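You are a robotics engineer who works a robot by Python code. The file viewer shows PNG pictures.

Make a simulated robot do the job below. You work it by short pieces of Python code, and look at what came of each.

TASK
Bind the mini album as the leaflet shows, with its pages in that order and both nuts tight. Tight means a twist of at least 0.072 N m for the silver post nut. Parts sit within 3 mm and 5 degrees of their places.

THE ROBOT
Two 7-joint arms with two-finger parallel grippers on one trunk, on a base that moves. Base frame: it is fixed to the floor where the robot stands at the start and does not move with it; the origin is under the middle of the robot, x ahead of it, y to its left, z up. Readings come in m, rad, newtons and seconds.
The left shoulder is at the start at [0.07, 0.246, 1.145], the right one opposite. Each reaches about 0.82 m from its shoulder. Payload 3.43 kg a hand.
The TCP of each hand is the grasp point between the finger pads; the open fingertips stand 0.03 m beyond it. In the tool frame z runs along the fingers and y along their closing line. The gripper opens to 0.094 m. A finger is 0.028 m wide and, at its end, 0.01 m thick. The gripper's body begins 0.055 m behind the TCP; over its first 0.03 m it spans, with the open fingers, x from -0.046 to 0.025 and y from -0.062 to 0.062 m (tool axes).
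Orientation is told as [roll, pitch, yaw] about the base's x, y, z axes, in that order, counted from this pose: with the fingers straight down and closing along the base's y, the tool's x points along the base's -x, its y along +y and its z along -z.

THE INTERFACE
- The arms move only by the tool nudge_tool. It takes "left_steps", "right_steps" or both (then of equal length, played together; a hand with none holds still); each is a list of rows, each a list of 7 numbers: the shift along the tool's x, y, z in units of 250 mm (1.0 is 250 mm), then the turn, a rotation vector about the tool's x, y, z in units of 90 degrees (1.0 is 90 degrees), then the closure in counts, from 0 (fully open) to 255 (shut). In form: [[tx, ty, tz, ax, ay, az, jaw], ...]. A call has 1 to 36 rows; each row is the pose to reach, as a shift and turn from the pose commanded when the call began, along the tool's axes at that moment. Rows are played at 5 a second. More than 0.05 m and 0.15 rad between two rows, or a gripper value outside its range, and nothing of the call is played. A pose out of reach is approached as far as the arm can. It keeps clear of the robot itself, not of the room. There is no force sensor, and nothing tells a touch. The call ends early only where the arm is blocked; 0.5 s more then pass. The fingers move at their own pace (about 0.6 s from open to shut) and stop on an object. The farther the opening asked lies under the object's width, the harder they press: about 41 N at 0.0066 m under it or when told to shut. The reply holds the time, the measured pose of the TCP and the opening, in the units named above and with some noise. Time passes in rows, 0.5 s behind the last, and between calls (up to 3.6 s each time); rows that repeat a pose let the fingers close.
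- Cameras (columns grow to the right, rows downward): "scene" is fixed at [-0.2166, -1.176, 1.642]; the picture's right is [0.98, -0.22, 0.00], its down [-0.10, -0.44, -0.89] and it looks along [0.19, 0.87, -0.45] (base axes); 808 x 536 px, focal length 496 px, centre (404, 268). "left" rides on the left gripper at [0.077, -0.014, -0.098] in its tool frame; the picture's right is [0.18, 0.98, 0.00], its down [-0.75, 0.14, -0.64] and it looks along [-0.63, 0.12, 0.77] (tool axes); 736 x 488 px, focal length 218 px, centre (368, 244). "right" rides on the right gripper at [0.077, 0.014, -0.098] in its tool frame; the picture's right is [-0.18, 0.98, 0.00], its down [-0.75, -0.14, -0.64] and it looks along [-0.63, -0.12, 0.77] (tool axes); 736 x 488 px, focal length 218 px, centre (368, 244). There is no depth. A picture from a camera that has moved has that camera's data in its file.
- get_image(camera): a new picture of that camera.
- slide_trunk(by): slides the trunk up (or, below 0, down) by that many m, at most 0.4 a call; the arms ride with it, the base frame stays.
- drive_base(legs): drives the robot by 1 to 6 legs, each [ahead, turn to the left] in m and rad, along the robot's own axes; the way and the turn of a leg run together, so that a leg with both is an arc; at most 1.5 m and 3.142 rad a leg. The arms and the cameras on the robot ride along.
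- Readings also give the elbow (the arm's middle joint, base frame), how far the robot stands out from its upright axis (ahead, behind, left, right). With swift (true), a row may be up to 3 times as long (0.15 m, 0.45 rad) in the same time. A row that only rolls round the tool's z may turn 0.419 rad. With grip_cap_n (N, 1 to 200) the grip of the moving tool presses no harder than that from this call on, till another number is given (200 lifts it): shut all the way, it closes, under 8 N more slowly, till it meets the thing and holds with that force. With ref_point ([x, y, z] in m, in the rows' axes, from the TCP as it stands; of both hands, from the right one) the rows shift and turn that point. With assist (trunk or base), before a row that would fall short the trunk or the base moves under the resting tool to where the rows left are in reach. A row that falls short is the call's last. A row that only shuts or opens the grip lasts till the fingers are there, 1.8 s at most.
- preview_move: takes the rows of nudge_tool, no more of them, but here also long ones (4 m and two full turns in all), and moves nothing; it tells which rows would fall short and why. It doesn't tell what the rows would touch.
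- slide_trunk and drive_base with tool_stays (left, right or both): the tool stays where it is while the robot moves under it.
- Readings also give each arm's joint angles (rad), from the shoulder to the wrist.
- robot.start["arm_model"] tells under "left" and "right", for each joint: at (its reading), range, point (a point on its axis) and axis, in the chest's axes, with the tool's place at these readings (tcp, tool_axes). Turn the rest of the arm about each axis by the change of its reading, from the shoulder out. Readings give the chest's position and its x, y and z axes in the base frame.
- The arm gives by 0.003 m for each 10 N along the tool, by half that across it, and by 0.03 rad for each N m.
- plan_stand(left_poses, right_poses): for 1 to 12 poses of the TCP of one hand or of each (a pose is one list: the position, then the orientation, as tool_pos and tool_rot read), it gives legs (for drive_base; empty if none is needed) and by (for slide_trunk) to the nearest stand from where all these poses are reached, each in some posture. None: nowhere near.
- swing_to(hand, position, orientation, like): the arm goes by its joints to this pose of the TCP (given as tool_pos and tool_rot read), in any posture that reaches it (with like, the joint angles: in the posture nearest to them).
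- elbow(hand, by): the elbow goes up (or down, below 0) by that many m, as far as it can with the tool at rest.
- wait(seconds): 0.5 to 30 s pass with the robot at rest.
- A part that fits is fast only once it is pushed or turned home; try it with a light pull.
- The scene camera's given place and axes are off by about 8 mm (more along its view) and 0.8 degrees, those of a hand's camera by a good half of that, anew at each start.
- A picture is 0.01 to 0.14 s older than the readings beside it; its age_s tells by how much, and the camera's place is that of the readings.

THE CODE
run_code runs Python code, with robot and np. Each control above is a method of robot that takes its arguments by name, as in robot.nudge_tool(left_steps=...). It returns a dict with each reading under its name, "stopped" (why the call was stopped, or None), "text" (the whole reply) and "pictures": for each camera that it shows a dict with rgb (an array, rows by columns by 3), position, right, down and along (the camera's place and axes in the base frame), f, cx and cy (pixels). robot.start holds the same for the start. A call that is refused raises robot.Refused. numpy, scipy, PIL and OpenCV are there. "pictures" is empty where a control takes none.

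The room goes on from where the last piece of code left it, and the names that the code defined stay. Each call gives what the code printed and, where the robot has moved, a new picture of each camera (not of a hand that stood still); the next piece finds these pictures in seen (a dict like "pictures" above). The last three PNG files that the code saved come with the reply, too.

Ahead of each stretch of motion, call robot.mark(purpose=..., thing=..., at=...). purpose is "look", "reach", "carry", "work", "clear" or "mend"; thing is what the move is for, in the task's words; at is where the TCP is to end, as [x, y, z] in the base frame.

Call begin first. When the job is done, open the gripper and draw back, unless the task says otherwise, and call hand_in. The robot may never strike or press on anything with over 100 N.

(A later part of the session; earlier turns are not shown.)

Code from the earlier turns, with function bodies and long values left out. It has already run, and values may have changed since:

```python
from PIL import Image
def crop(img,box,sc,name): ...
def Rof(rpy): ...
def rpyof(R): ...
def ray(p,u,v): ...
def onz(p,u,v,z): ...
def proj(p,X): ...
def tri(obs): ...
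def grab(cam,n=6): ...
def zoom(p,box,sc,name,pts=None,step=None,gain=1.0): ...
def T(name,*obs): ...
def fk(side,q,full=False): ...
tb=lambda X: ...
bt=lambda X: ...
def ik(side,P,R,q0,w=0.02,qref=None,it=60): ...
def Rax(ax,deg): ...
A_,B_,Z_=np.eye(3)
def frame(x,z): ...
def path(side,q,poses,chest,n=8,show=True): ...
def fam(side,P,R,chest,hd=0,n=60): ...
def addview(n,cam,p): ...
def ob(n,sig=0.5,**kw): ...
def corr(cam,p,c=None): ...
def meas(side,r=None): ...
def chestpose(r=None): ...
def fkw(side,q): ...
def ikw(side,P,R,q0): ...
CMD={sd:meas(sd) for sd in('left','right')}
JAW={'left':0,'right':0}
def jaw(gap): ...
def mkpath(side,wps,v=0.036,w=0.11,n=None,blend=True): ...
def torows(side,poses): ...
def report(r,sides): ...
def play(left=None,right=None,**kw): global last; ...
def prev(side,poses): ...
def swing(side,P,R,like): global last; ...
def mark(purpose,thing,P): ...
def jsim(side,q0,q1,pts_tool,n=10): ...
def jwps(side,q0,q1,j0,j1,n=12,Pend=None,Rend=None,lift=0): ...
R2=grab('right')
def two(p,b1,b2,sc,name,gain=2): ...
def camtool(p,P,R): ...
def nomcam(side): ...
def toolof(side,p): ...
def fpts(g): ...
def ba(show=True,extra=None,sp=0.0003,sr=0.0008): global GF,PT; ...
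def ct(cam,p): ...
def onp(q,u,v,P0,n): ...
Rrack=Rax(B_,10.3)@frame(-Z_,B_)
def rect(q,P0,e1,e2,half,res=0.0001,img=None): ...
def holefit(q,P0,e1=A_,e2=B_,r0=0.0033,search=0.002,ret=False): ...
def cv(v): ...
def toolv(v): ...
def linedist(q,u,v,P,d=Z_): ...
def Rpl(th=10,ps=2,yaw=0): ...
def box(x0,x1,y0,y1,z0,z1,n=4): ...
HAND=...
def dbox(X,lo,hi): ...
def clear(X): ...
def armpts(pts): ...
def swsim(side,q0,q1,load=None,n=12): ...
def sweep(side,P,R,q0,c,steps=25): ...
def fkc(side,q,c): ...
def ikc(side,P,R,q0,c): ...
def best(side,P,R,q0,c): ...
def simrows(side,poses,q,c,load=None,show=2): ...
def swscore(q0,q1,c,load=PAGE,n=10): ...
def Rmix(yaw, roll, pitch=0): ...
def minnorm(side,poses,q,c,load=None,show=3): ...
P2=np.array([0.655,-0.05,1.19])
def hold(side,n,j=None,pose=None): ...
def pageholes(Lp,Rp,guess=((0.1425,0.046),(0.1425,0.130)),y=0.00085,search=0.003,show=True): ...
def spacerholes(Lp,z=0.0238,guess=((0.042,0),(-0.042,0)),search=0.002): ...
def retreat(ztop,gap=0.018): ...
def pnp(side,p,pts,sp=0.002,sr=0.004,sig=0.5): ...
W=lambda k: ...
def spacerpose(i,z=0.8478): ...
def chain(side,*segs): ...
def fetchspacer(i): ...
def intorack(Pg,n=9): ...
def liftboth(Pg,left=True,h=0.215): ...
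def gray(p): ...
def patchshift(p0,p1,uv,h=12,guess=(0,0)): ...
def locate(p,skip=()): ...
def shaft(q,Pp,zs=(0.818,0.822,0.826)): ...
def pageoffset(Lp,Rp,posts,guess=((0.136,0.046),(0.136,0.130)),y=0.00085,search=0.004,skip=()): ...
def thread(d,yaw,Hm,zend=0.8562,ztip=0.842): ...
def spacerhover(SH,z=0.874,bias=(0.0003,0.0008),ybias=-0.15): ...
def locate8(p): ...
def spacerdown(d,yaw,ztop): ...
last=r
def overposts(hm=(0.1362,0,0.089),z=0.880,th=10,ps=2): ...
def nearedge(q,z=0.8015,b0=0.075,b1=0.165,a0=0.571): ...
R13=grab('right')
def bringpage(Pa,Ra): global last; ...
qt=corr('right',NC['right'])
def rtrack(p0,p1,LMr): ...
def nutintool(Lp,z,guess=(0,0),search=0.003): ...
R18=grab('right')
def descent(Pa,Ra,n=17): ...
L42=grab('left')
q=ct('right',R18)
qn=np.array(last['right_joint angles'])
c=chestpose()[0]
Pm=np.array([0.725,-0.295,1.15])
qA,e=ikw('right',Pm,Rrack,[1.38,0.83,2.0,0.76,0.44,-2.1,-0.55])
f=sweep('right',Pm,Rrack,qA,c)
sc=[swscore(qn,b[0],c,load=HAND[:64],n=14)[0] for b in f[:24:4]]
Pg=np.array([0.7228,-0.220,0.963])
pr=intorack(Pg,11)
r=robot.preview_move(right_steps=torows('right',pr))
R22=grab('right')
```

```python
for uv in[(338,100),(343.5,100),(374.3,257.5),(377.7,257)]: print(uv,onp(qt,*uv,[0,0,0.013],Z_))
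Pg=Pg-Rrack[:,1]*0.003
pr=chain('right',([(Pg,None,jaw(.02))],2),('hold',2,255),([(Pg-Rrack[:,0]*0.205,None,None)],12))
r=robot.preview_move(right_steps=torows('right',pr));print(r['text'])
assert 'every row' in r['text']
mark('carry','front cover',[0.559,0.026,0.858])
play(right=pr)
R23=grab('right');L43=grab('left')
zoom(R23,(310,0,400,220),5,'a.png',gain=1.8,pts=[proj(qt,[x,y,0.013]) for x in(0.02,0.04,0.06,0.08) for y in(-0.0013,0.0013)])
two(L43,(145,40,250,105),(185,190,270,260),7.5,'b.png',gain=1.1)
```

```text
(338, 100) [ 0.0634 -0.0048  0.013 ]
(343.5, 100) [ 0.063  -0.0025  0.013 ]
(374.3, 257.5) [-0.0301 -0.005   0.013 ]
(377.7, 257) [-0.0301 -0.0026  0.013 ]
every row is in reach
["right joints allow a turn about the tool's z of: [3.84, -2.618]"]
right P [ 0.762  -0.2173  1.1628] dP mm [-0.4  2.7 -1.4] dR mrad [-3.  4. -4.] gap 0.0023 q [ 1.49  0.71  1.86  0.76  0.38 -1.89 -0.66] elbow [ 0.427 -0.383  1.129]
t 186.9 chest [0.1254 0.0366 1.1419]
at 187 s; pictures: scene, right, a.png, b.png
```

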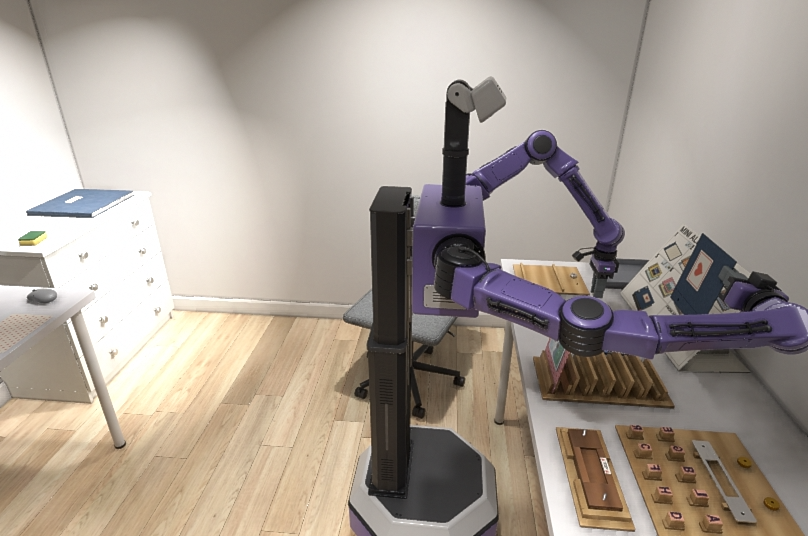

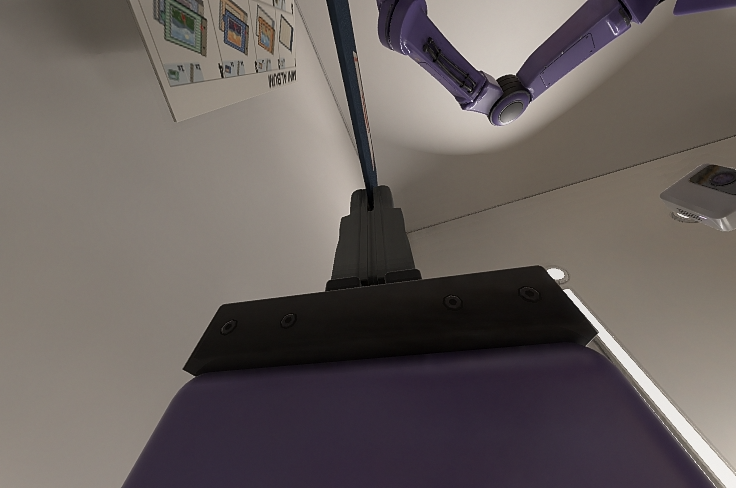

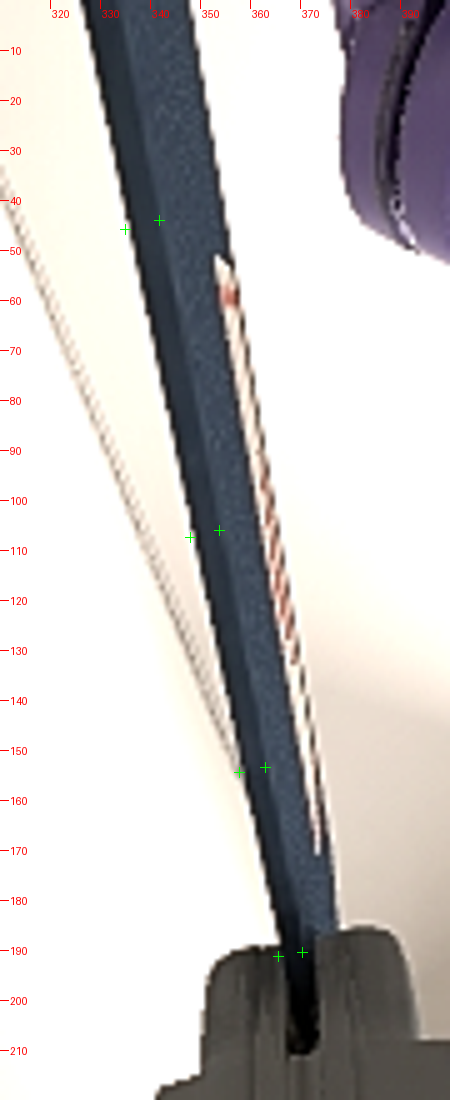

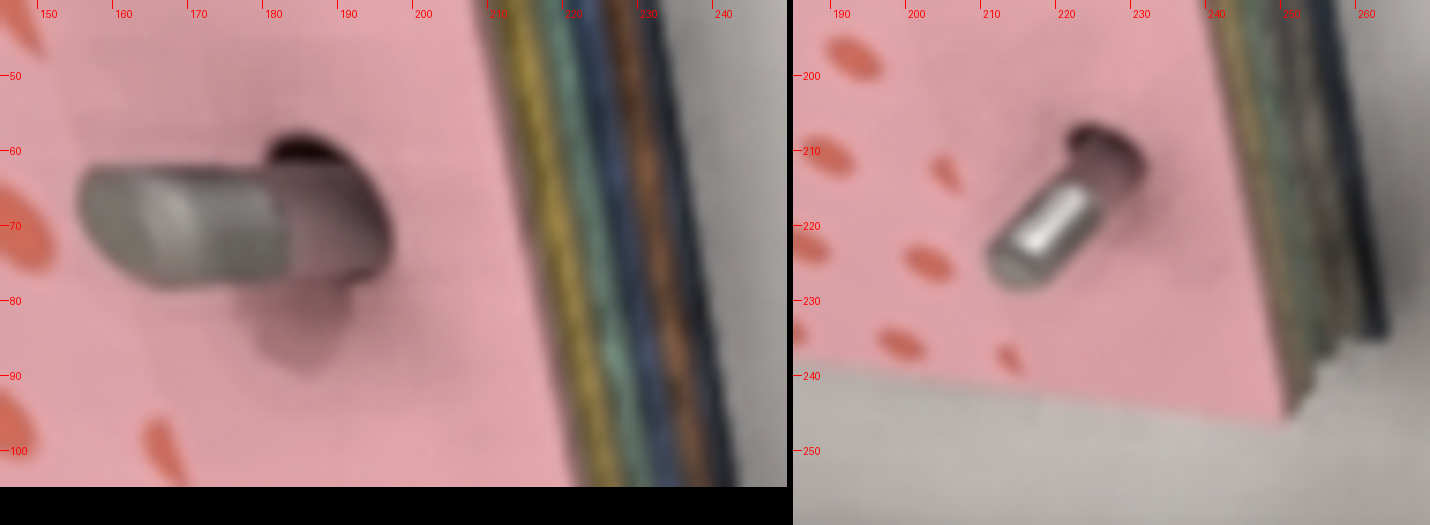

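```python
def clear(X):
    rack=min(dbox(X,[0.418,-0.209,0.79],[0.732,-0.041,0.812]),dbox(X,[0.432,-0.203,0.79],[0.73,-0.049,0.885]),dbox(X,[0.448,-0.203,0.87],[0.465,-0.049,0.93]),dbox(X,[0.457,-0.207,0.93],[0.476,-0.046,0.993]))
    Y=X[(X[:,1]>-0.06)&(X[:,1]<0.37)&(X[:,2]<1.09)]
    leaf=((0.752+(Y[:,2]-0.8)*0.68-Y[:,0])*0.827).min() if len(Y) else 1
    Y=X[X[:,0]>0.375];tab=(Y[:,2]-0.798).min() if len(Y) else 1
    return np.round([rack,leaf,tab],3)
PAGE=box(-0.032,0.153,-.002,.003,0.012,0.175,8)
q,_=locate(L43,skip=(0,7))
POSTS=np.array([onp(q,160.7,70.5,[0,0,.842],Z_),onp(q,215.0,225.5,[0,0,.842],Z_)]);print(POSTS)
Pa,Ra=overposts(hm=(0.135,0,0.093),z=0.873,th=8,ps=2);print(Pa)
bringpage(Pa,Ra)
L44=grab('left');R24=grab('right')
d,yaw,Hm,q=pageoffset(L44,R24,POSTS,guess=((0.135,0.051),(0.135,0.135)),y=0.00125,skip=(0,7));print(d,yaw,Hm)
two(L44,(120,45,225,100),(190,195,260,255),8,'a.png',gain=2)
print('post px',[proj(q,X) for X in POSTS])
```

```text
7 features pnp [ 0.9 -1.6 -0.4 -0.2 -1.1 -1.5] res [0.3 0.5 0.2 0.1 0.3 0.5 0.2]
[[0.6065 0.1613 0.842 ]
 [0.6904 0.1634 0.842 ]]
[0.559  0.0268 0.873 ]
[np.float64(0.065), np.float64(0.097), np.float64(0.123), np.float64(0.131), np.float64(0.131), np.float64(0.131)]
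right P [ 0.6549 -0.0496  1.1901] dP mm [-0.1  0.4  0.1] dR mrad [-1.  4.  1.] gap 0.0023 q [ 2.08  0.95  1.25  2.33 -0.1   1.07 -0.66] elbow [ 0.359 -0.435  1.224]
t 190.7 chest [0.1263 0.0357 1.139 ]
right P [ 0.6553 -0.0495  1.19  ] dP mm [0.3 0.5 0. ] dR mrad [-1.  4.  1.] gap 0.0023 q [ 0.93  0.75  2.37  2.33 -0.13  1.24 -1.5 ] elbow [ 0.382 -0.397  1.023]
t 192.8 chest [0.1265 0.0359 1.1407]
every row is in reach
["right joints allow a turn about the tool's z of: [3.665, -2.269]"]
right P [0.5583 0.0277 0.8733] dP mm [-0.7  0.9  0.3] dR mrad [0. 6. 0.] gap 0.0023 q [ 0.78  0.42  1.4   1.99 -1.49  2.01 -0.7 ] elbow [ 0.379 -0.305  0.942]
t 196.6 chest [0.1264 0.0361 1.1395]
7 features pnp [ 0.8 -1.5 -0.6 -0.4 -1.2 -1.5] res [0.3 0.4 0.1 0.2 0.3 0.4 0. ]
hole [0.6055 0.1624 0.8549] tool [0.1339 0.0013 0.0508] D 7.30 rms 0.03 px [139.023   69.3116]
hole [0.6884 0.1646 0.8516] tool [0.1342 0.0013 0.1339] D 6.92 rms 0.15 px [208.4574 231.7996]
scale 1.0117 raw offset mm [[1.0, -1.0, -12.9], [2.0, -1.2, -9.6]] scaled [[0.8, -0.0, -11.7], [0.8, -0.2, -8.3]]
[ 0.001  -0.0004 -0.0104] -0.12218530055506094 [[0.6056 0.1617 0.854 ]
 [0.6892 0.1639 0.8507]]
post px [array([161.1392,  70.644 ]), array([215.2608, 225.405 ])]
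at 197 s; pictures: scene, right, a.png
```

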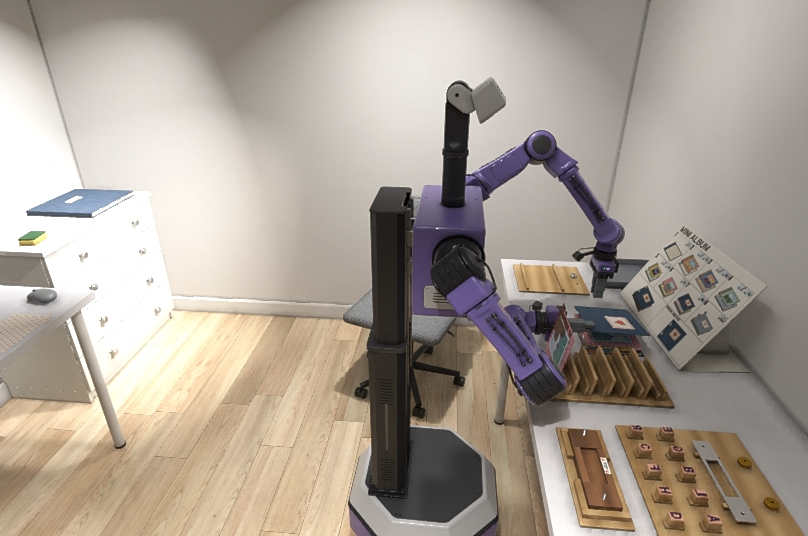

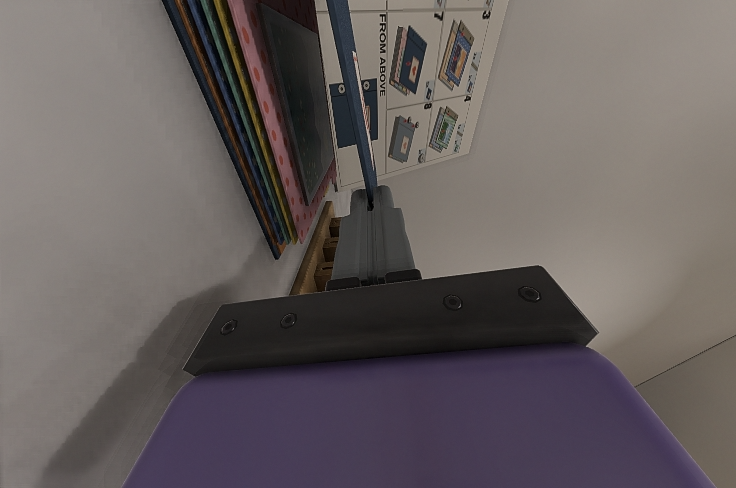

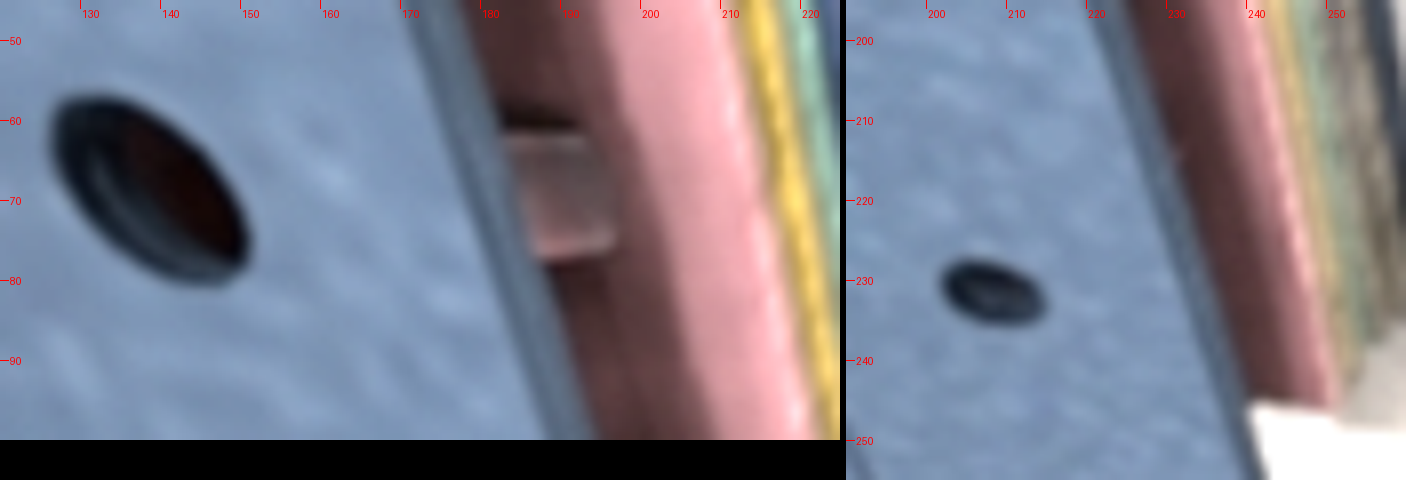

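```python
P,R=CMD['right']
play(right=mkpath('right',[(P+[0.0006,0,-0.0042],None,None)],n=2))
L45=grab('left');R25=grab('right')
print(patchshift(L43,L45,(260,232),h=5)[0]-(260,232))
d,yaw,Hm,q=pageoffset(L45,R25,POSTS,guess=((0.134,0.051),(0.134,0.135)),y=0.00125,skip=(0,7));print(d,yaw,Hm)
two(L45,(130,50,205,95),(195,205,245,250),11,'a.png',gain=2.8)
print('post px',[proj(q,X) for X in POSTS])
```

```text
["right joints allow a turn about the tool's z of: [3.665, -2.269]"]
right P [0.5582 0.028  0.8684] dP mm [-1.4  1.2 -0.4] dR mrad [2. 2. 3.] gap 0.0023 q [ 0.78  0.42  1.39  1.97 -1.49  2.   -0.67] elbow [ 0.379 -0.305  0.942]
t 197.4 chest [0.1264 0.0362 1.1395]
[0.125 0.625]
7 features pnp [ 0.8 -1.3 -0.4  0.5 -0.8 -1.7] res [0.2 0.4 0.1 0.1 0.2 0.4 0.1]
hole [0.6072 0.1614 0.85  ] tool [0.1341 0.0013 0.0503] D 7.31 rms 0.06 px [147.7856  73.2954]
hole [0.6907 0.1638 0.8469] tool [0.1345 0.0012 0.1338] D 6.85 rms 0.30 px [211.8024 229.8905]
scale 1.0054 raw offset mm [[-0.8, -0.1, -8.0], [-0.3, -0.4, -4.9]] scaled [[-0.9, 0.4, -7.4], [-0.8, 0.1, -4.2]]
[-0.0008  0.0001 -0.006 ] -0.20761071199780864 [[0.6073 0.1611 0.8496]
 [0.6911 0.1635 0.8464]]
post px [array([160.8769,  70.209 ]), array([214.9906, 225.2679])]
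at 197 s; pictures: scene, right, a.png
```

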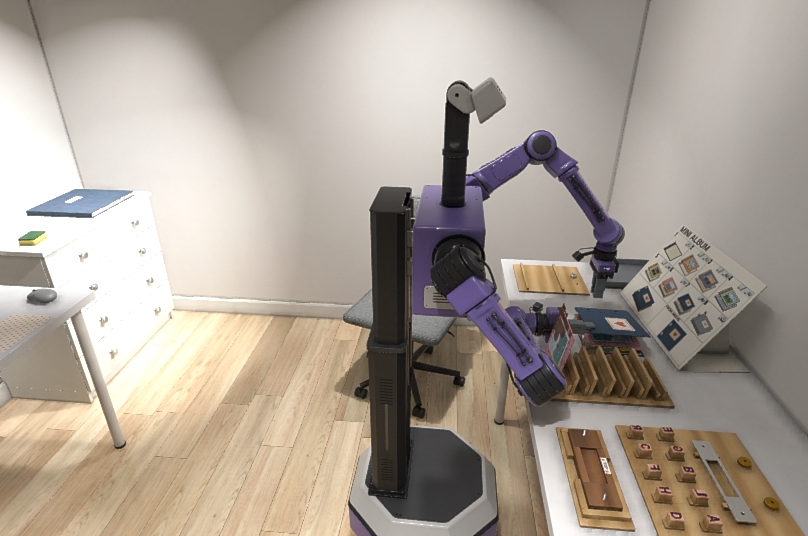

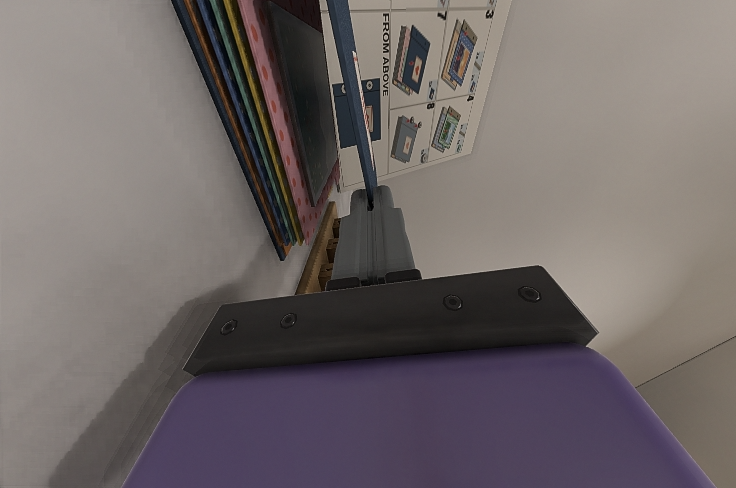

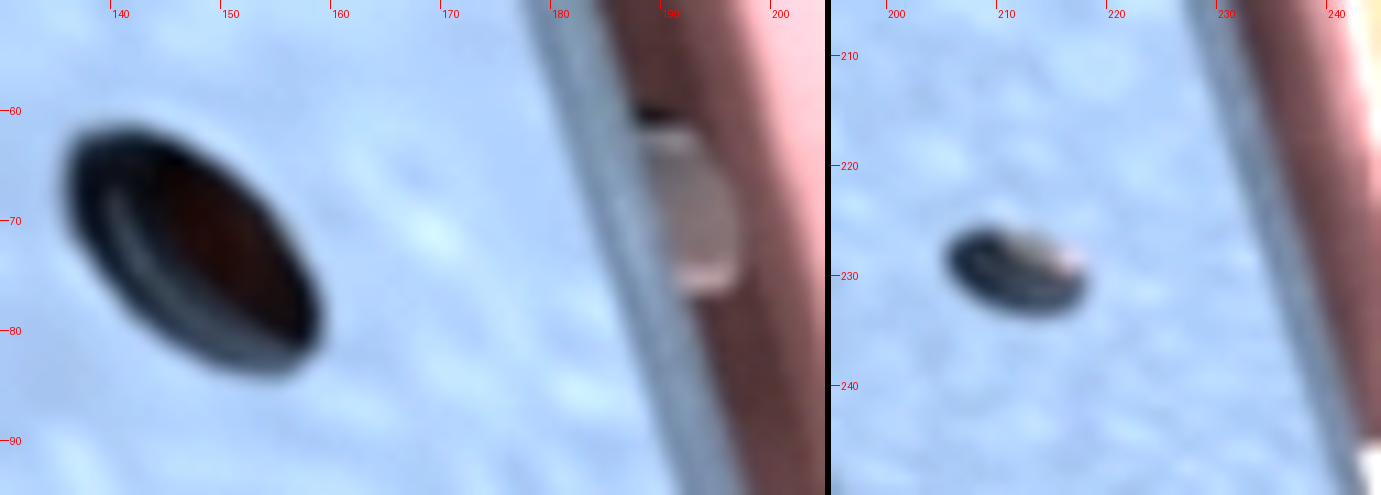

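```python
import inspect
L46=grab('left',8);R46=grab('right',8)
d,yaw,Hm,q=pageoffset(L46,R46,POSTS,guess=((0.134,0.051),(0.134,0.135)),y=0.00125,skip=(0,7))
print(d,yaw,Hm)
two(L46,(145,40,250,105),(185,190,270,260),7.5,'a.png')
Image.fromarray(L46['rgb']).resize((1472,976),Image.BICUBIC).save('b.png')
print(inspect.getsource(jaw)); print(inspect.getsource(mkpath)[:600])
```

```text
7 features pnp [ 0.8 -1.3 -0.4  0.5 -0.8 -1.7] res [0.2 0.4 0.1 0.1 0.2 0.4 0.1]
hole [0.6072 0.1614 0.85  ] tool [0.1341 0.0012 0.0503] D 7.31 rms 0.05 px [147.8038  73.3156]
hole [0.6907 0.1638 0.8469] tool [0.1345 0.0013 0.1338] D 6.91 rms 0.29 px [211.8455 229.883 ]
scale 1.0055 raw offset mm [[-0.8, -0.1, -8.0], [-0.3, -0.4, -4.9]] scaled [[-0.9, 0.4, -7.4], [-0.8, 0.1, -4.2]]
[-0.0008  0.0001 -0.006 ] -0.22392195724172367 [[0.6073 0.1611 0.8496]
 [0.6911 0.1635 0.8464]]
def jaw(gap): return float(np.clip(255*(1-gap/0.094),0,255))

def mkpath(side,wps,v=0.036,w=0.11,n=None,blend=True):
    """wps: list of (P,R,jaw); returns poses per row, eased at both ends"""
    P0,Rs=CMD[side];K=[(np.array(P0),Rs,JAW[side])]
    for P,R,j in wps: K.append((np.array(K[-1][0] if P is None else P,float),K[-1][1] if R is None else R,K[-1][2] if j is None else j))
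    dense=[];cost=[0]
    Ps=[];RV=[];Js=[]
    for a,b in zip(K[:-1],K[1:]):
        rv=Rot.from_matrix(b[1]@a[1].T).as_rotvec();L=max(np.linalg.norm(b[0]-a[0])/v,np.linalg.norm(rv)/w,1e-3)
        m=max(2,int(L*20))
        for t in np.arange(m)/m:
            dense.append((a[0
at 197 s; pictures: a.png, b.png
```

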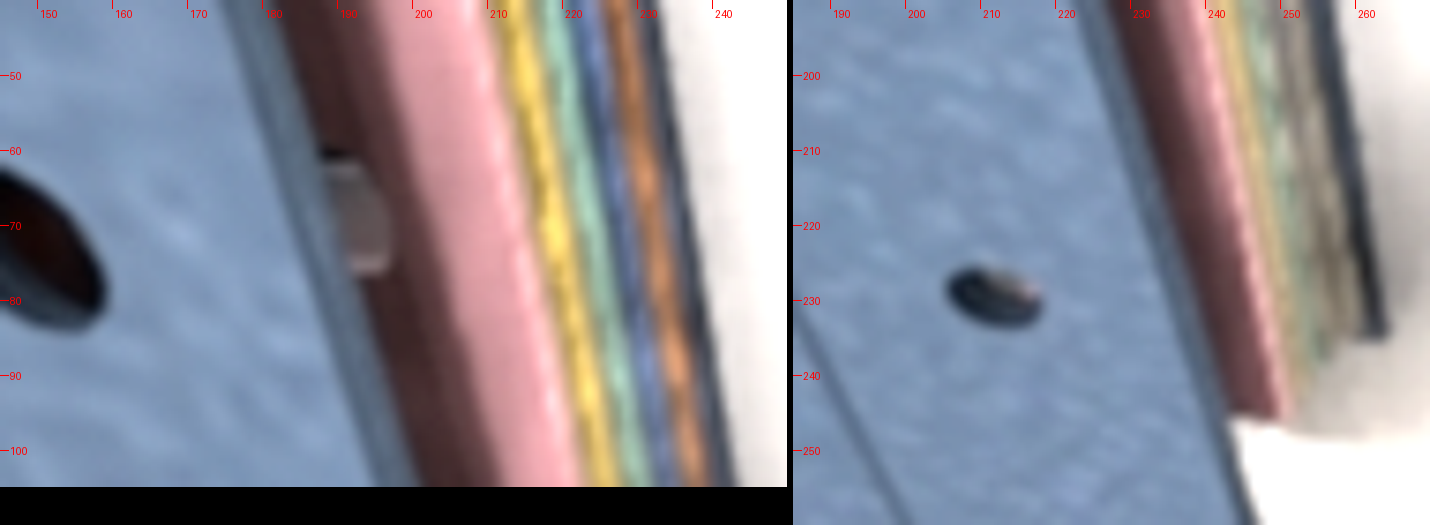

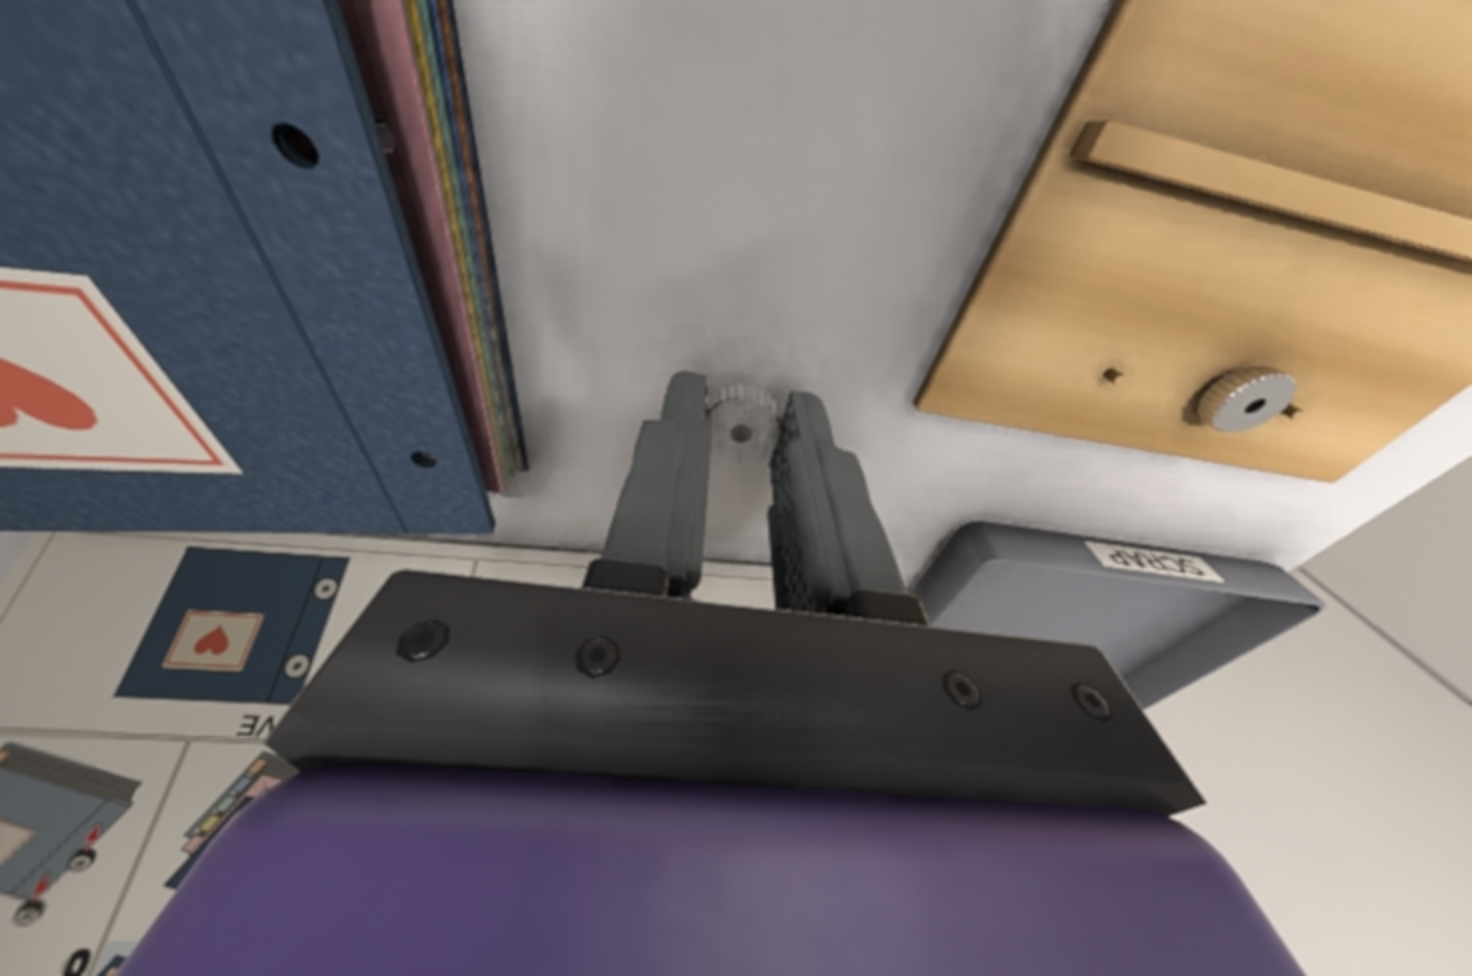

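```python
P,R=CMD['right']
P1=P+[-0.0005,0.0001,-0.0022];P2_=P1.copy();P2_[2]=0.8572
mark('carry','front cover',P2_)
rows=chain('right',([(P1,R,None)],3),([(P2_,R,None)],6))
r=play(right=rows)
L47=grab('left',6)
two(L47,(135,40,250,105),(185,190,270,260),7,'a.png')
```

```text
["right joints allow a turn about the tool's z of: [3.665, -3.142]"]
right P [0.5593 0.028  0.856 ] dP mm [ 0.2  1.1 -1.2] dR mrad [4. 3. 2.] gap 0.0023 q [ 0.77  0.42  1.37  1.94 -1.49  2.   -0.64] elbow [ 0.379 -0.306  0.938]
t 199.4 chest [0.1262 0.0362 1.1395]
at 199 s; pictures: scene, right, a.png
```

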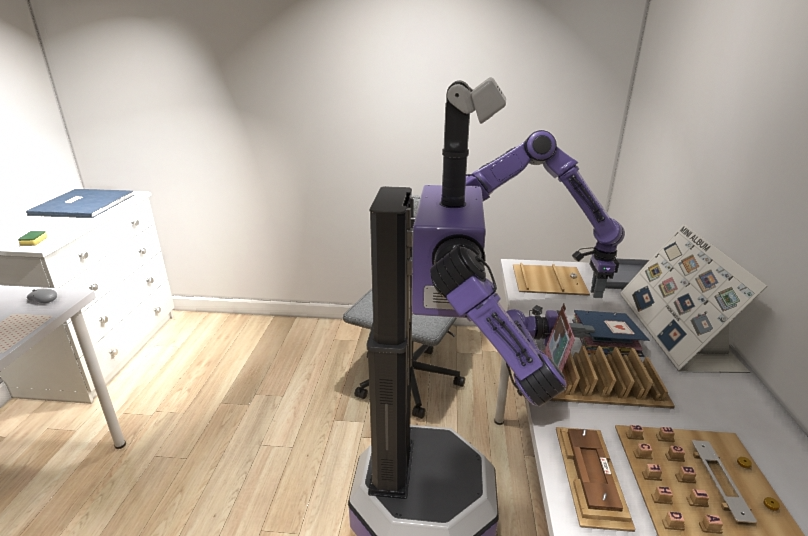

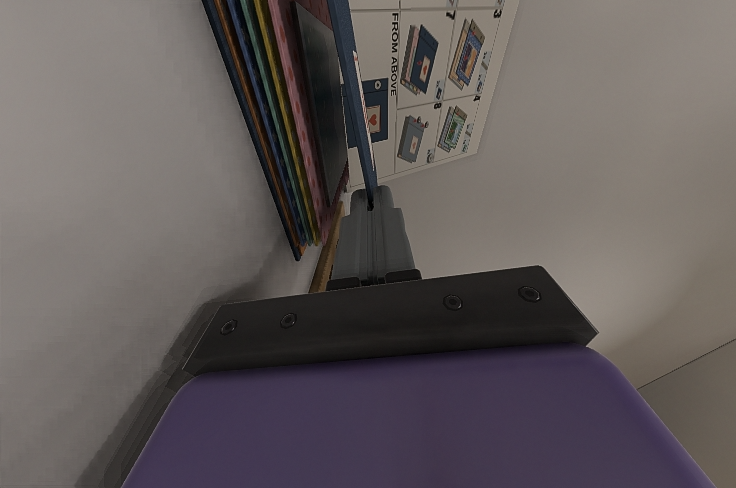

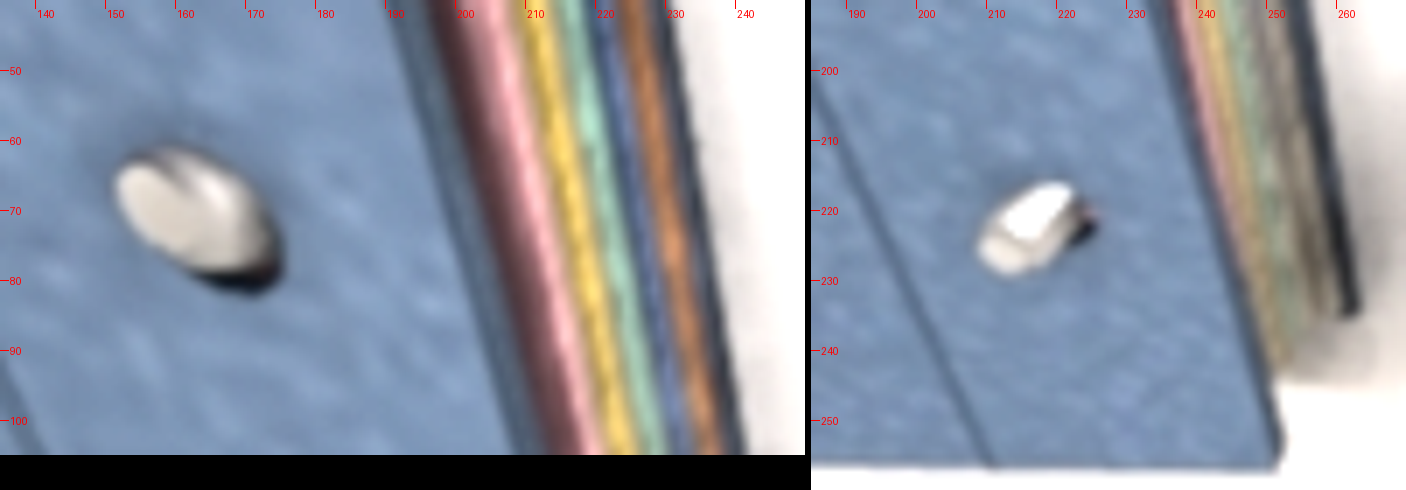

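```python
print(np.array(HAND).shape); print(np.round(np.array(HAND),3))
print(last['text'])
```

```text
(219, 3)
[[-0.014 -0.015 -0.055]
 [-0.014 -0.015 -0.027]
 [-0.014 -0.015  0.002]
 [-0.014 -0.015  0.03 ]
 [-0.014 -0.005 -0.055]
 [-0.014 -0.005 -0.027]
 [-0.014 -0.005  0.002]
 [-0.014 -0.005  0.03 ]
 [-0.014  0.005 -0.055]
 [-0.014  0.005 -0.027]
 [-0.014  0.005  0.002]
 [-0.014  0.005  0.03 ]
 [-0.014  0.015 -0.055]
 [-0.014  0.015 -0.027]
 [-0.014  0.015  0.002]
 [-0.014  0.015  0.03 ]
 [-0.005 -0.015 -0.055]
 [-0.005 -0.015 -0.027]
 [-0.005 -0.015  0.002]
 [-0.005 -0.015  0.03 ]
 [-0.005 -0.005 -0.055]
 [-0.005 -0.005 -0.027]
 [-0.005 -0.005  0.002]
 [-0.005 -0.005  0.03 ]
 [-0.005  0.005 -0.055]
 [-0.005  0.005 -0.027]
 [-0.005  0.005  0.002]
 [-0.005  0.005  0.03 ]
 [-0.005  0.015 -0.055]
 [-0.005  0.015 -0.027]
 [-0.005  0.015  0.002]
 [-0.005  0.015  0.03 ]
 [ 0.005 -0.015 -0.055]
 [ 0.005 -0.015 -0.027]
 [ 0.005 -0.015  0.002]
 [ 0.005 -0.015  0.03 ]
 [ 0.005 -0.005 -0.055]
 [ 0.005 -0.005 -0.027]
 [ 0.005 -0.005  0.002]
 [ 0.005 -0.005  0.03 ]
 [ 0.005  0.005 -0.055]
 [ 0.005  0.005 -0.027]
 [ 0.005  0.005  0.002]
 [ 0.005  0.005  0.03 ]
 [ 0.005  0.015 -0.055]
 [ 0.005  0.015 -0.027]
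 [ 0.005  0.015  0.002]
 [ 0.005  0.015  0.03 ]
 [ 0.014 -0.015 -0.055]
 [ 0.014 -0.015 -0.027]
 [ 0.014 -0.015  0.002]
 [ 0.014 -0.015  0.03 ]
 [ 0.014 -0.005 -0.055]
 [ 0.014 -0.005 -0.027]
 [ 0.014 -0.005  0.002]
 [ 0.014 -0.005  0.03 ]
 [ 0.014  0.005 -0.055]
 [ 0.014  0.005 -0.027]
 [ 0.014  0.005  0.002]
 [ 0.014  0.005  0.03 ]
 [ 0.014  0.015 -0.055]
 [ 0.014  0.015 -0.027]
 [ 0.014  0.015  0.002]
 [ 0.014  0.015  0.03 ]
 [-0.046 -0.052 -0.11 ]
 [-0.046 -0.052 -0.092]
 [-0.046 -0.052 -0.073]
 [-0.046 -0.052 -0.055]
 [-0.046 -0.017 -0.11 ]
 [-0.046 -0.017 -0.092]
 [-0.046 -0.017 -0.073]
 [-0.046 -0.017 -0.055]
 [-0.046  0.017 -0.11 ]
 [-0.046  0.017 -0.092]
 [-0.046  0.017 -0.073]
 [-0.046  0.017 -0.055]
 [-0.046  0.052 -0.11 ]
 [-0.046  0.052 -0.092]
 [-0.046  0.052 -0.073]
 [-0.046  0.052 -0.055]
 [-0.022 -0.052 -0.11 ]
 [-0.022 -0.052 -0.092]
 [-0.022 -0.052 -0.073]
 [-0.022 -0.052 -0.055]
 [-0.022 -0.017 -0.11 ]
 [-0.022 -0.017 -0.092]
 [-0.022 -0.017 -0.073]
 [-0.022 -0.017 -0.055]
 [-0.022  0.017 -0.11 ]
 [-0.022  0.017 -0.092]
 [-0.022  0.017 -0.073]
 [-0.022  0.017 -0.055]
 [-0.022  0.052 -0.11 ]
 [-0.022  0.052 -0.092]
 [-0.022  0.052 -0.073]
 [-0.022  0.052 -0.055]
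 [ 0.001 -0.052 -0.11 ]
 [ 0.001 -0.052 -0.092]
 [ 0.001 -0.052 -0.073]
 [ 0.001 -0.052 -0.055]
 [ 0.001 -0.017 -0.11 ]
 [ 0.001 -0.017 -0.092]
 [ 0.001 -0.017 -0.073]
 [ 0.001 -0.017 -0.055]
 [ 0.001  0.017 -0.11 ]
 [ 0.001  0.017 -0.092]
 [ 0.001  0.017 -0.073]
 [ 0.001  0.017 -0.055]
 [ 0.001  0.052 -0.11 ]
 [ 0.001  0.052 -0.092]
 [ 0.001  0.052 -0.073]
 [ 0.001  0.052 -0.055]
 [ 0.025 -0.052 -0.11 ]
 [ 0.025 -0.052 -0.092]
 [ 0.025 -0.052 -0.073]
 [ 0.025 -0.052 -0.055]
 [ 0.025 -0.017 -0.11 ]
 [ 0.025 -0.017 -0.092]
 [ 0.025 -0.017 -0.073]
 [ 0.025 -0.017 -0.055]
 [ 0.025  0.017 -0.11 ]
 [ 0.025  0.017 -0.092]
 [ 0.025  0.017 -0.073]
 [ 0.025  0.017 -0.055]
 [ 0.025  0.052 -0.11 ]
 [ 0.025  0.052 -0.092]
 [ 0.025  0.052 -0.073]
 [ 0.025  0.052 -0.055]
 [ 0.06  -0.003 -0.118]
 [ 0.06  -0.003 -0.099]
 [ 0.06  -0.003 -0.08 ]
 [ 0.06   0.014 -0.118]
 [ 0.06   0.014 -0.099]
 [ 0.06   0.014 -0.08 ]
 [ 0.06   0.031 -0.118]
 [ 0.06   0.031 -0.099]
 [ 0.06   0.031 -0.08 ]
 [ 0.078 -0.003 -0.118]
 [ 0.078 -0.003 -0.099]
 [ 0.078 -0.003 -0.08 ]
 [ 0.078  0.014 -0.118]
 [ 0.078  0.014 -0.099]
 [ 0.078  0.014 -0.08 ]
 [ 0.078  0.031 -0.118]
 [ 0.078  0.031 -0.099]
 [ 0.078  0.031 -0.08 ]
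 [ 0.095 -0.003 -0.118]
 [ 0.095 -0.003 -0.099]
 [ 0.095 -0.003 -0.08 ]
 [ 0.095  0.014 -0.118]
 [ 0.095  0.014 -0.099]
 [ 0.095  0.014 -0.08 ]
 [ 0.095  0.031 -0.118]
 [ 0.095  0.031 -0.099]
 [ 0.095  0.031 -0.08 ]
 [-0.048 -0.048 -0.24 ]
 [-0.048 -0.048 -0.197]
 [-0.048 -0.048 -0.153]
 [-0.048 -0.048 -0.11 ]
 [-0.048 -0.016 -0.24 ]
 [-0.048 -0.016 -0.197]
 [-0.048 -0.016 -0.153]
 [-0.048 -0.016 -0.11 ]
 [-0.048  0.016 -0.24 ]
 [-0.048  0.016 -0.197]
 [-0.048  0.016 -0.153]
 [-0.048  0.016 -0.11 ]
 [-0.048  0.048 -0.24 ]
 [-0.048  0.048 -0.197]
 [-0.048  0.048 -0.153]
 [-0.048  0.048 -0.11 ]
 [-0.016 -0.048 -0.24 ]
 [-0.016 -0.048 -0.197]
 [-0.016 -0.048 -0.153]
 [-0.016 -0.048 -0.11 ]
 [-0.016 -0.016 -0.24 ]
 [-0.016 -0.016 -0.197]
 [-0.016 -0.016 -0.153]
 [-0.016 -0.016 -0.11 ]
 [-0.016  0.016 -0.24 ]
 [-0.016  0.016 -0.197]
 [-0.016  0.016 -0.153]
 [-0.016  0.016 -0.11 ]
 [-0.016  0.048 -0.24 ]
 [-0.016  0.048 -0.197]
 [-0.016  0.048 -0.153]
 [-0.016  0.048 -0.11 ]
 [ 0.016 -0.048 -0.24 ]
 [ 0.016 -0.048 -0.197]
 [ 0.016 -0.048 -0.153]
 [ 0.016 -0.048 -0.11 ]
 [ 0.016 -0.016 -0.24 ]
 [ 0.016 -0.016 -0.197]
 [ 0.016 -0.016 -0.153]
 [ 0.016 -0.016 -0.11 ]
 [ 0.016  0.016 -0.24 ]
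 [ 0.016  0.016 -0.197]
 [ 0.016  0.016 -0.153]
 [ 0.016  0.016 -0.11 ]
 [ 0.016  0.048 -0.24 ]
 [ 0.016  0.048 -0.197]
 [ 0.016  0.048 -0.153]
 [ 0.016  0.048 -0.11 ]
 [ 0.048 -0.048 -0.24 ]
 [ 0.048 -0.048 -0.197]
 [ 0.048 -0.048 -0.153]
 [ 0.048 -0.048 -0.11 ]
 [ 0.048 -0.016 -0.24 ]
 [ 0.048 -0.016 -0.197]
 [ 0.048 -0.016 -0.153]
 [ 0.048 -0.016 -0.11 ]
 [ 0.048  0.016 -0.24 ]
 [ 0.048  0.016 -0.197]
 [ 0.048  0.016 -0.153]
 [ 0.048  0.016 -0.11 ]
 [ 0.048  0.048 -0.24 ]
 [ 0.048  0.048 -0.197]
 [ 0.048  0.048 -0.153]
 [ 0.048  0.048 -0.11 ]]
time_s: 199.4
left_tool_pos: [0.7081, 0.0476, 0.8743]
left_tool_rot: [0.0, -0.002, -0.316]
left_finger_gap: 0.0237
left_joint angles: [2.258, 0.33, 0.3, 1.667, -0.445, -0.873, 0.714]
left_elbow: [0.5256, 0.2114, 1.2917]
right_tool_pos: [0.5406, -0.1462, 0.856]
right_tool_rot: [1.533, -0.135, -1.857]
right_finger_gap: 0.0023
right_joint angles: [0.773, 0.415, 1.374, 1.941, -1.494, 1.998, -0.639]
right_elbow: [0.2664, -0.408, 0.9382]
right joints allow a turn about the tool's z of: [3.665, -3.142]
trunk travel left (down, up): [-0.721, 0.119]
robot x, y, heading: [0.1331, -0.0037, -0.332]
stands out: [0.588, 0.272, 0.401, 0.398]
chest position: [0.1312, -0.0046, 1.1395]
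chest axes: [[0.946, -0.3243, 0.0], [0.3243, 0.946, -0.0001], [0.0, 0.0001, 1.0]]
at 199 s; pictures: none, as the robot has not moved
```

```python
def Rhold(ps=24,yaw=0,roll=90): return Rax(Z_,yaw)@Rax(B_,ps)@Rax(A_,roll)@frame(B_,A_)
RH=Rhold();print(RH)
TIPL=np.array([-0.012,0,0.028])
def release_to_hover(ztop,Fh,gap=0.018):
    P,R=CMD['right'];Fl=np.array([0,-gap/2,0.03]);F=P+R@Fl
    R1=Rpl(6,22);F1=np.array([F[0]-0.003,F[1],ztop+0.0155]);F2=F1+[-0.03,0.003,0.002]
    Rm=Rpl(8,13);Fm=F+(F1-F)*0.45
    return chain('right',('hold',2,jaw(gap)),([(Fm-Rm@Fl,Rm,None),(F1-R1@Fl,R1,None)],5),
        ([(F2-R1@Fl,R1,None),([0.527,0.045,0.878],Rhold(23,0,8),None),([0.545,0.058,0.885],Rhold(24,0,45),255),(Fh-RH@TIPL,RH,255)],19))
rows=release_to_hover(0.8262,np.array([0.612,0.056,0.842]))
q0=np.array(last['right_joint angles']);c=chestpose()
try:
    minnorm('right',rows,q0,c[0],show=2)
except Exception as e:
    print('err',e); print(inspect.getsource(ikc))
prev('right',rows)
```

```text
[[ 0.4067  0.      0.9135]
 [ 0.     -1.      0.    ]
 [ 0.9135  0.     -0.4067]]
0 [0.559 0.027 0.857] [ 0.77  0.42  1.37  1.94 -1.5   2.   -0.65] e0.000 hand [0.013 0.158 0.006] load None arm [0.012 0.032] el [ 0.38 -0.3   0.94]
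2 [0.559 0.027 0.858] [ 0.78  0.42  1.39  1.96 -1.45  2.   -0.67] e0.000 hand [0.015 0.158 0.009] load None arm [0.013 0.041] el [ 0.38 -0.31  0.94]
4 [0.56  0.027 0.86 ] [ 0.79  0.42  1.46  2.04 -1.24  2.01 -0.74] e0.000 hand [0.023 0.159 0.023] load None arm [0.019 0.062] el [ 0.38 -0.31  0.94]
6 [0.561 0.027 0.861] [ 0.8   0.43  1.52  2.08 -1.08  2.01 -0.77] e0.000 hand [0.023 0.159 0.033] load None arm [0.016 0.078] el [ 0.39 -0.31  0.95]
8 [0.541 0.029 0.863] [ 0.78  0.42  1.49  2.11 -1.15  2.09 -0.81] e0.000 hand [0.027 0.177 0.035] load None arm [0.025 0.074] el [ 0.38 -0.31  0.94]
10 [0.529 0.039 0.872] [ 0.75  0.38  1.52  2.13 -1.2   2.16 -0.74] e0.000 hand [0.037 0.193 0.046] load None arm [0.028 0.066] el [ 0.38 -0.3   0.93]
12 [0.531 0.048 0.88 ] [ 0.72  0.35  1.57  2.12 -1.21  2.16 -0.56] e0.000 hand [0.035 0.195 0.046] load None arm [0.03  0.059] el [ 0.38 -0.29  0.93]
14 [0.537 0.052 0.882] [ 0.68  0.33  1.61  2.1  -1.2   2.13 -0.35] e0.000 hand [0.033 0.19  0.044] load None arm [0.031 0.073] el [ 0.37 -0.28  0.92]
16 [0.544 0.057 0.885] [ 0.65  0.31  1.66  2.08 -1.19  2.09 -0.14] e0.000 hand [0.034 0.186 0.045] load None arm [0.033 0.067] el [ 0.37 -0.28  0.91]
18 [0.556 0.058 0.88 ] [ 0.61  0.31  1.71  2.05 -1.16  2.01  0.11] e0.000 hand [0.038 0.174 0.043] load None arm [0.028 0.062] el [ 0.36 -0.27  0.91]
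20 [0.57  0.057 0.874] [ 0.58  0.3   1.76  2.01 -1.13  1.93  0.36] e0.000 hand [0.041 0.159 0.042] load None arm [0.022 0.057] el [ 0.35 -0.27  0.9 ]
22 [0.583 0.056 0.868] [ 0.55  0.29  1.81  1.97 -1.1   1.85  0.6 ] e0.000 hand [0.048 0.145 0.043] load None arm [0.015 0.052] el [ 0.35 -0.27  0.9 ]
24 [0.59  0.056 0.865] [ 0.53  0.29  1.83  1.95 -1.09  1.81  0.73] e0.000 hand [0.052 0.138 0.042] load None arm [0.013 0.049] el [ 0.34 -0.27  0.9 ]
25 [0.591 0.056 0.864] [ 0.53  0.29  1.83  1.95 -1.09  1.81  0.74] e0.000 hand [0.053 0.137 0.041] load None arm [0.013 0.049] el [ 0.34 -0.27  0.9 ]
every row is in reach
at 199 s; pictures: scene
```

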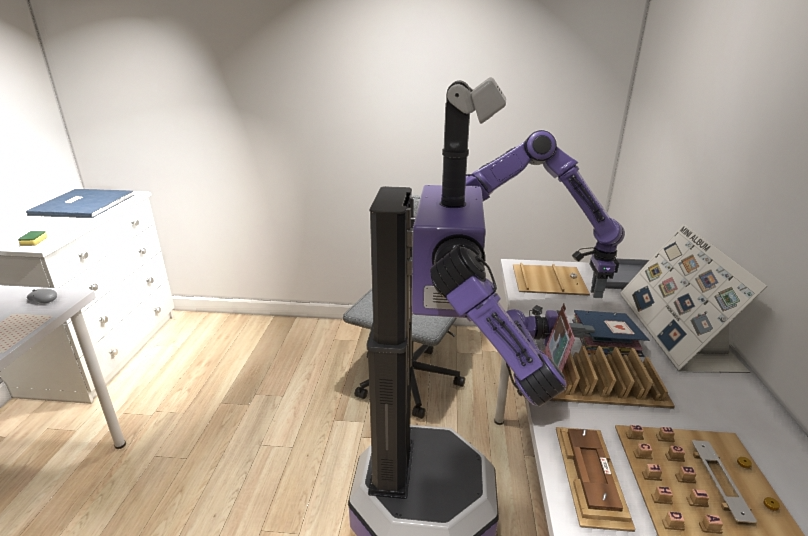

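```python
RH=Rhold(22)
def release_to_hover(ztop,Fh,gap=0.018):
    P,R=CMD['right'];Fl=np.array([0,-gap/2,0.03]);F=P+R@Fl
    R1=Rpl(6,22);F1=np.array([F[0]-0.003,F[1],ztop+0.0155]);F2=F1+[-0.03,0.003,0.002]
    Rm=Rpl(8,13);Fm=F+(F1-F)*0.45
    a=chain('right',('hold',2,jaw(gap)),([(Fm-Rm@Fl,Rm,None),(F1-R1@Fl,R1,None)],5),([(F2-R1@Fl,R1,None)],5))
    return a
Fh=np.array([0.604,0.043,0.843])
rowsA=release_to_hover(0.8262,Fh)
sv=(CMD['right'],JAW['right']);CMD['right']=rowsA[-1][:2];JAW['right']=rowsA[-1][2]
rowsB=mkpath('right',[([0.528,0.042,0.876],Rhold(22,0,12),None),([0.545,0.052,0.882],Rhold(22,0,48),255),(Fh-RH@TIPL,RH,255)],n=18)
CMD['right'],JAW['right']=sv
minnorm('right',rowsA+rowsB,q0,c[0],show=3)
mark('clear','front cover',rowsA[-1][0])
r=play(right=rowsA)
L48=grab('left',6);R48=grab('right',6)
two(L48,(135,40,250,105),(185,190,270,260),7,'a.png')
zoom(R48,(180,0,440,280),4,'b.png',gain=2)
```

```text
0 [0.559 0.027 0.857] [ 0.77  0.42  1.37  1.94 -1.5   2.   -0.65] e0.000 hand [0.013 0.158 0.006] load None arm [0.012 0.032] el [ 0.38 -0.3   0.94]
3 [0.56  0.027 0.859] [ 0.78  0.42  1.42  2.   -1.34  2.01 -0.71] e0.000 hand [0.019 0.158 0.016] load None arm [0.02  0.059] el [ 0.38 -0.31  0.94]
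6 [0.561 0.027 0.861] [ 0.8   0.43  1.52  2.08 -1.08  2.01 -0.77] e0.000 hand [0.023 0.159 0.033] load None arm [0.016 0.078] el [ 0.39 -0.31  0.95]
9 [0.543 0.029 0.862] [ 0.78  0.42  1.5   2.11 -1.15  2.09 -0.81] e0.000 hand [0.026 0.176 0.035] load None arm [0.024 0.075] el [ 0.38 -0.31  0.94]
12 [0.531 0.031 0.864] [ 0.77  0.41  1.48  2.13 -1.19  2.13 -0.82] e0.000 hand [0.029 0.186 0.036] load None arm [0.028 0.071] el [ 0.38 -0.3   0.94]
15 [0.529 0.04  0.874] [ 0.73  0.38  1.53  2.13 -1.22  2.15 -0.65] e0.000 hand [0.033 0.193 0.042] load None arm [0.03  0.063] el [ 0.38 -0.29  0.93]
18 [0.536 0.047 0.879] [ 0.69  0.36  1.59  2.11 -1.22  2.11 -0.33] e0.000 hand [0.027 0.19  0.039] load None arm [0.033 0.075] el [ 0.37 -0.29  0.92]
21 [0.546 0.052 0.882] [ 0.64  0.34  1.65  2.08 -1.21  2.06 -0.  ] e0.000 hand [0.031 0.183 0.04 ] load None arm [0.034 0.066] el [ 0.36 -0.28  0.91]
24 [0.563 0.048 0.873] [ 0.59  0.35  1.72  2.04 -1.17  1.94  0.38] e0.000 hand [0.031 0.164 0.039] load None arm [0.023 0.06 ] el [ 0.35 -0.28  0.91]
27 [0.579 0.044 0.866] [ 0.55  0.35  1.78  2.   -1.13  1.84  0.71] e0.000 hand [0.038 0.148 0.043] load None arm [0.014 0.055] el [ 0.34 -0.28  0.9 ]
29 [0.583 0.043 0.865] [ 0.54  0.35  1.79  2.   -1.13  1.82  0.78] e0.000 hand [0.04  0.144 0.042] load None arm [0.012 0.054] el [ 0.34 -0.28  0.9 ]
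["right joints allow a turn about the tool's z of: [4.014, -3.491]"]
right P [0.5295 0.0297 0.863 ] dP mm [-1.8 -0.5 -0.2] dR mrad [1. 1. 1.] gap 0.0179 q [ 0.76  0.42  1.48  2.13 -1.2   2.12 -0.83] elbow [ 0.379 -0.304  0.936]
t 202.5 chest [0.1256 0.0352 1.14  ]
at 202 s; pictures: scene, right, a.png, b.png
```

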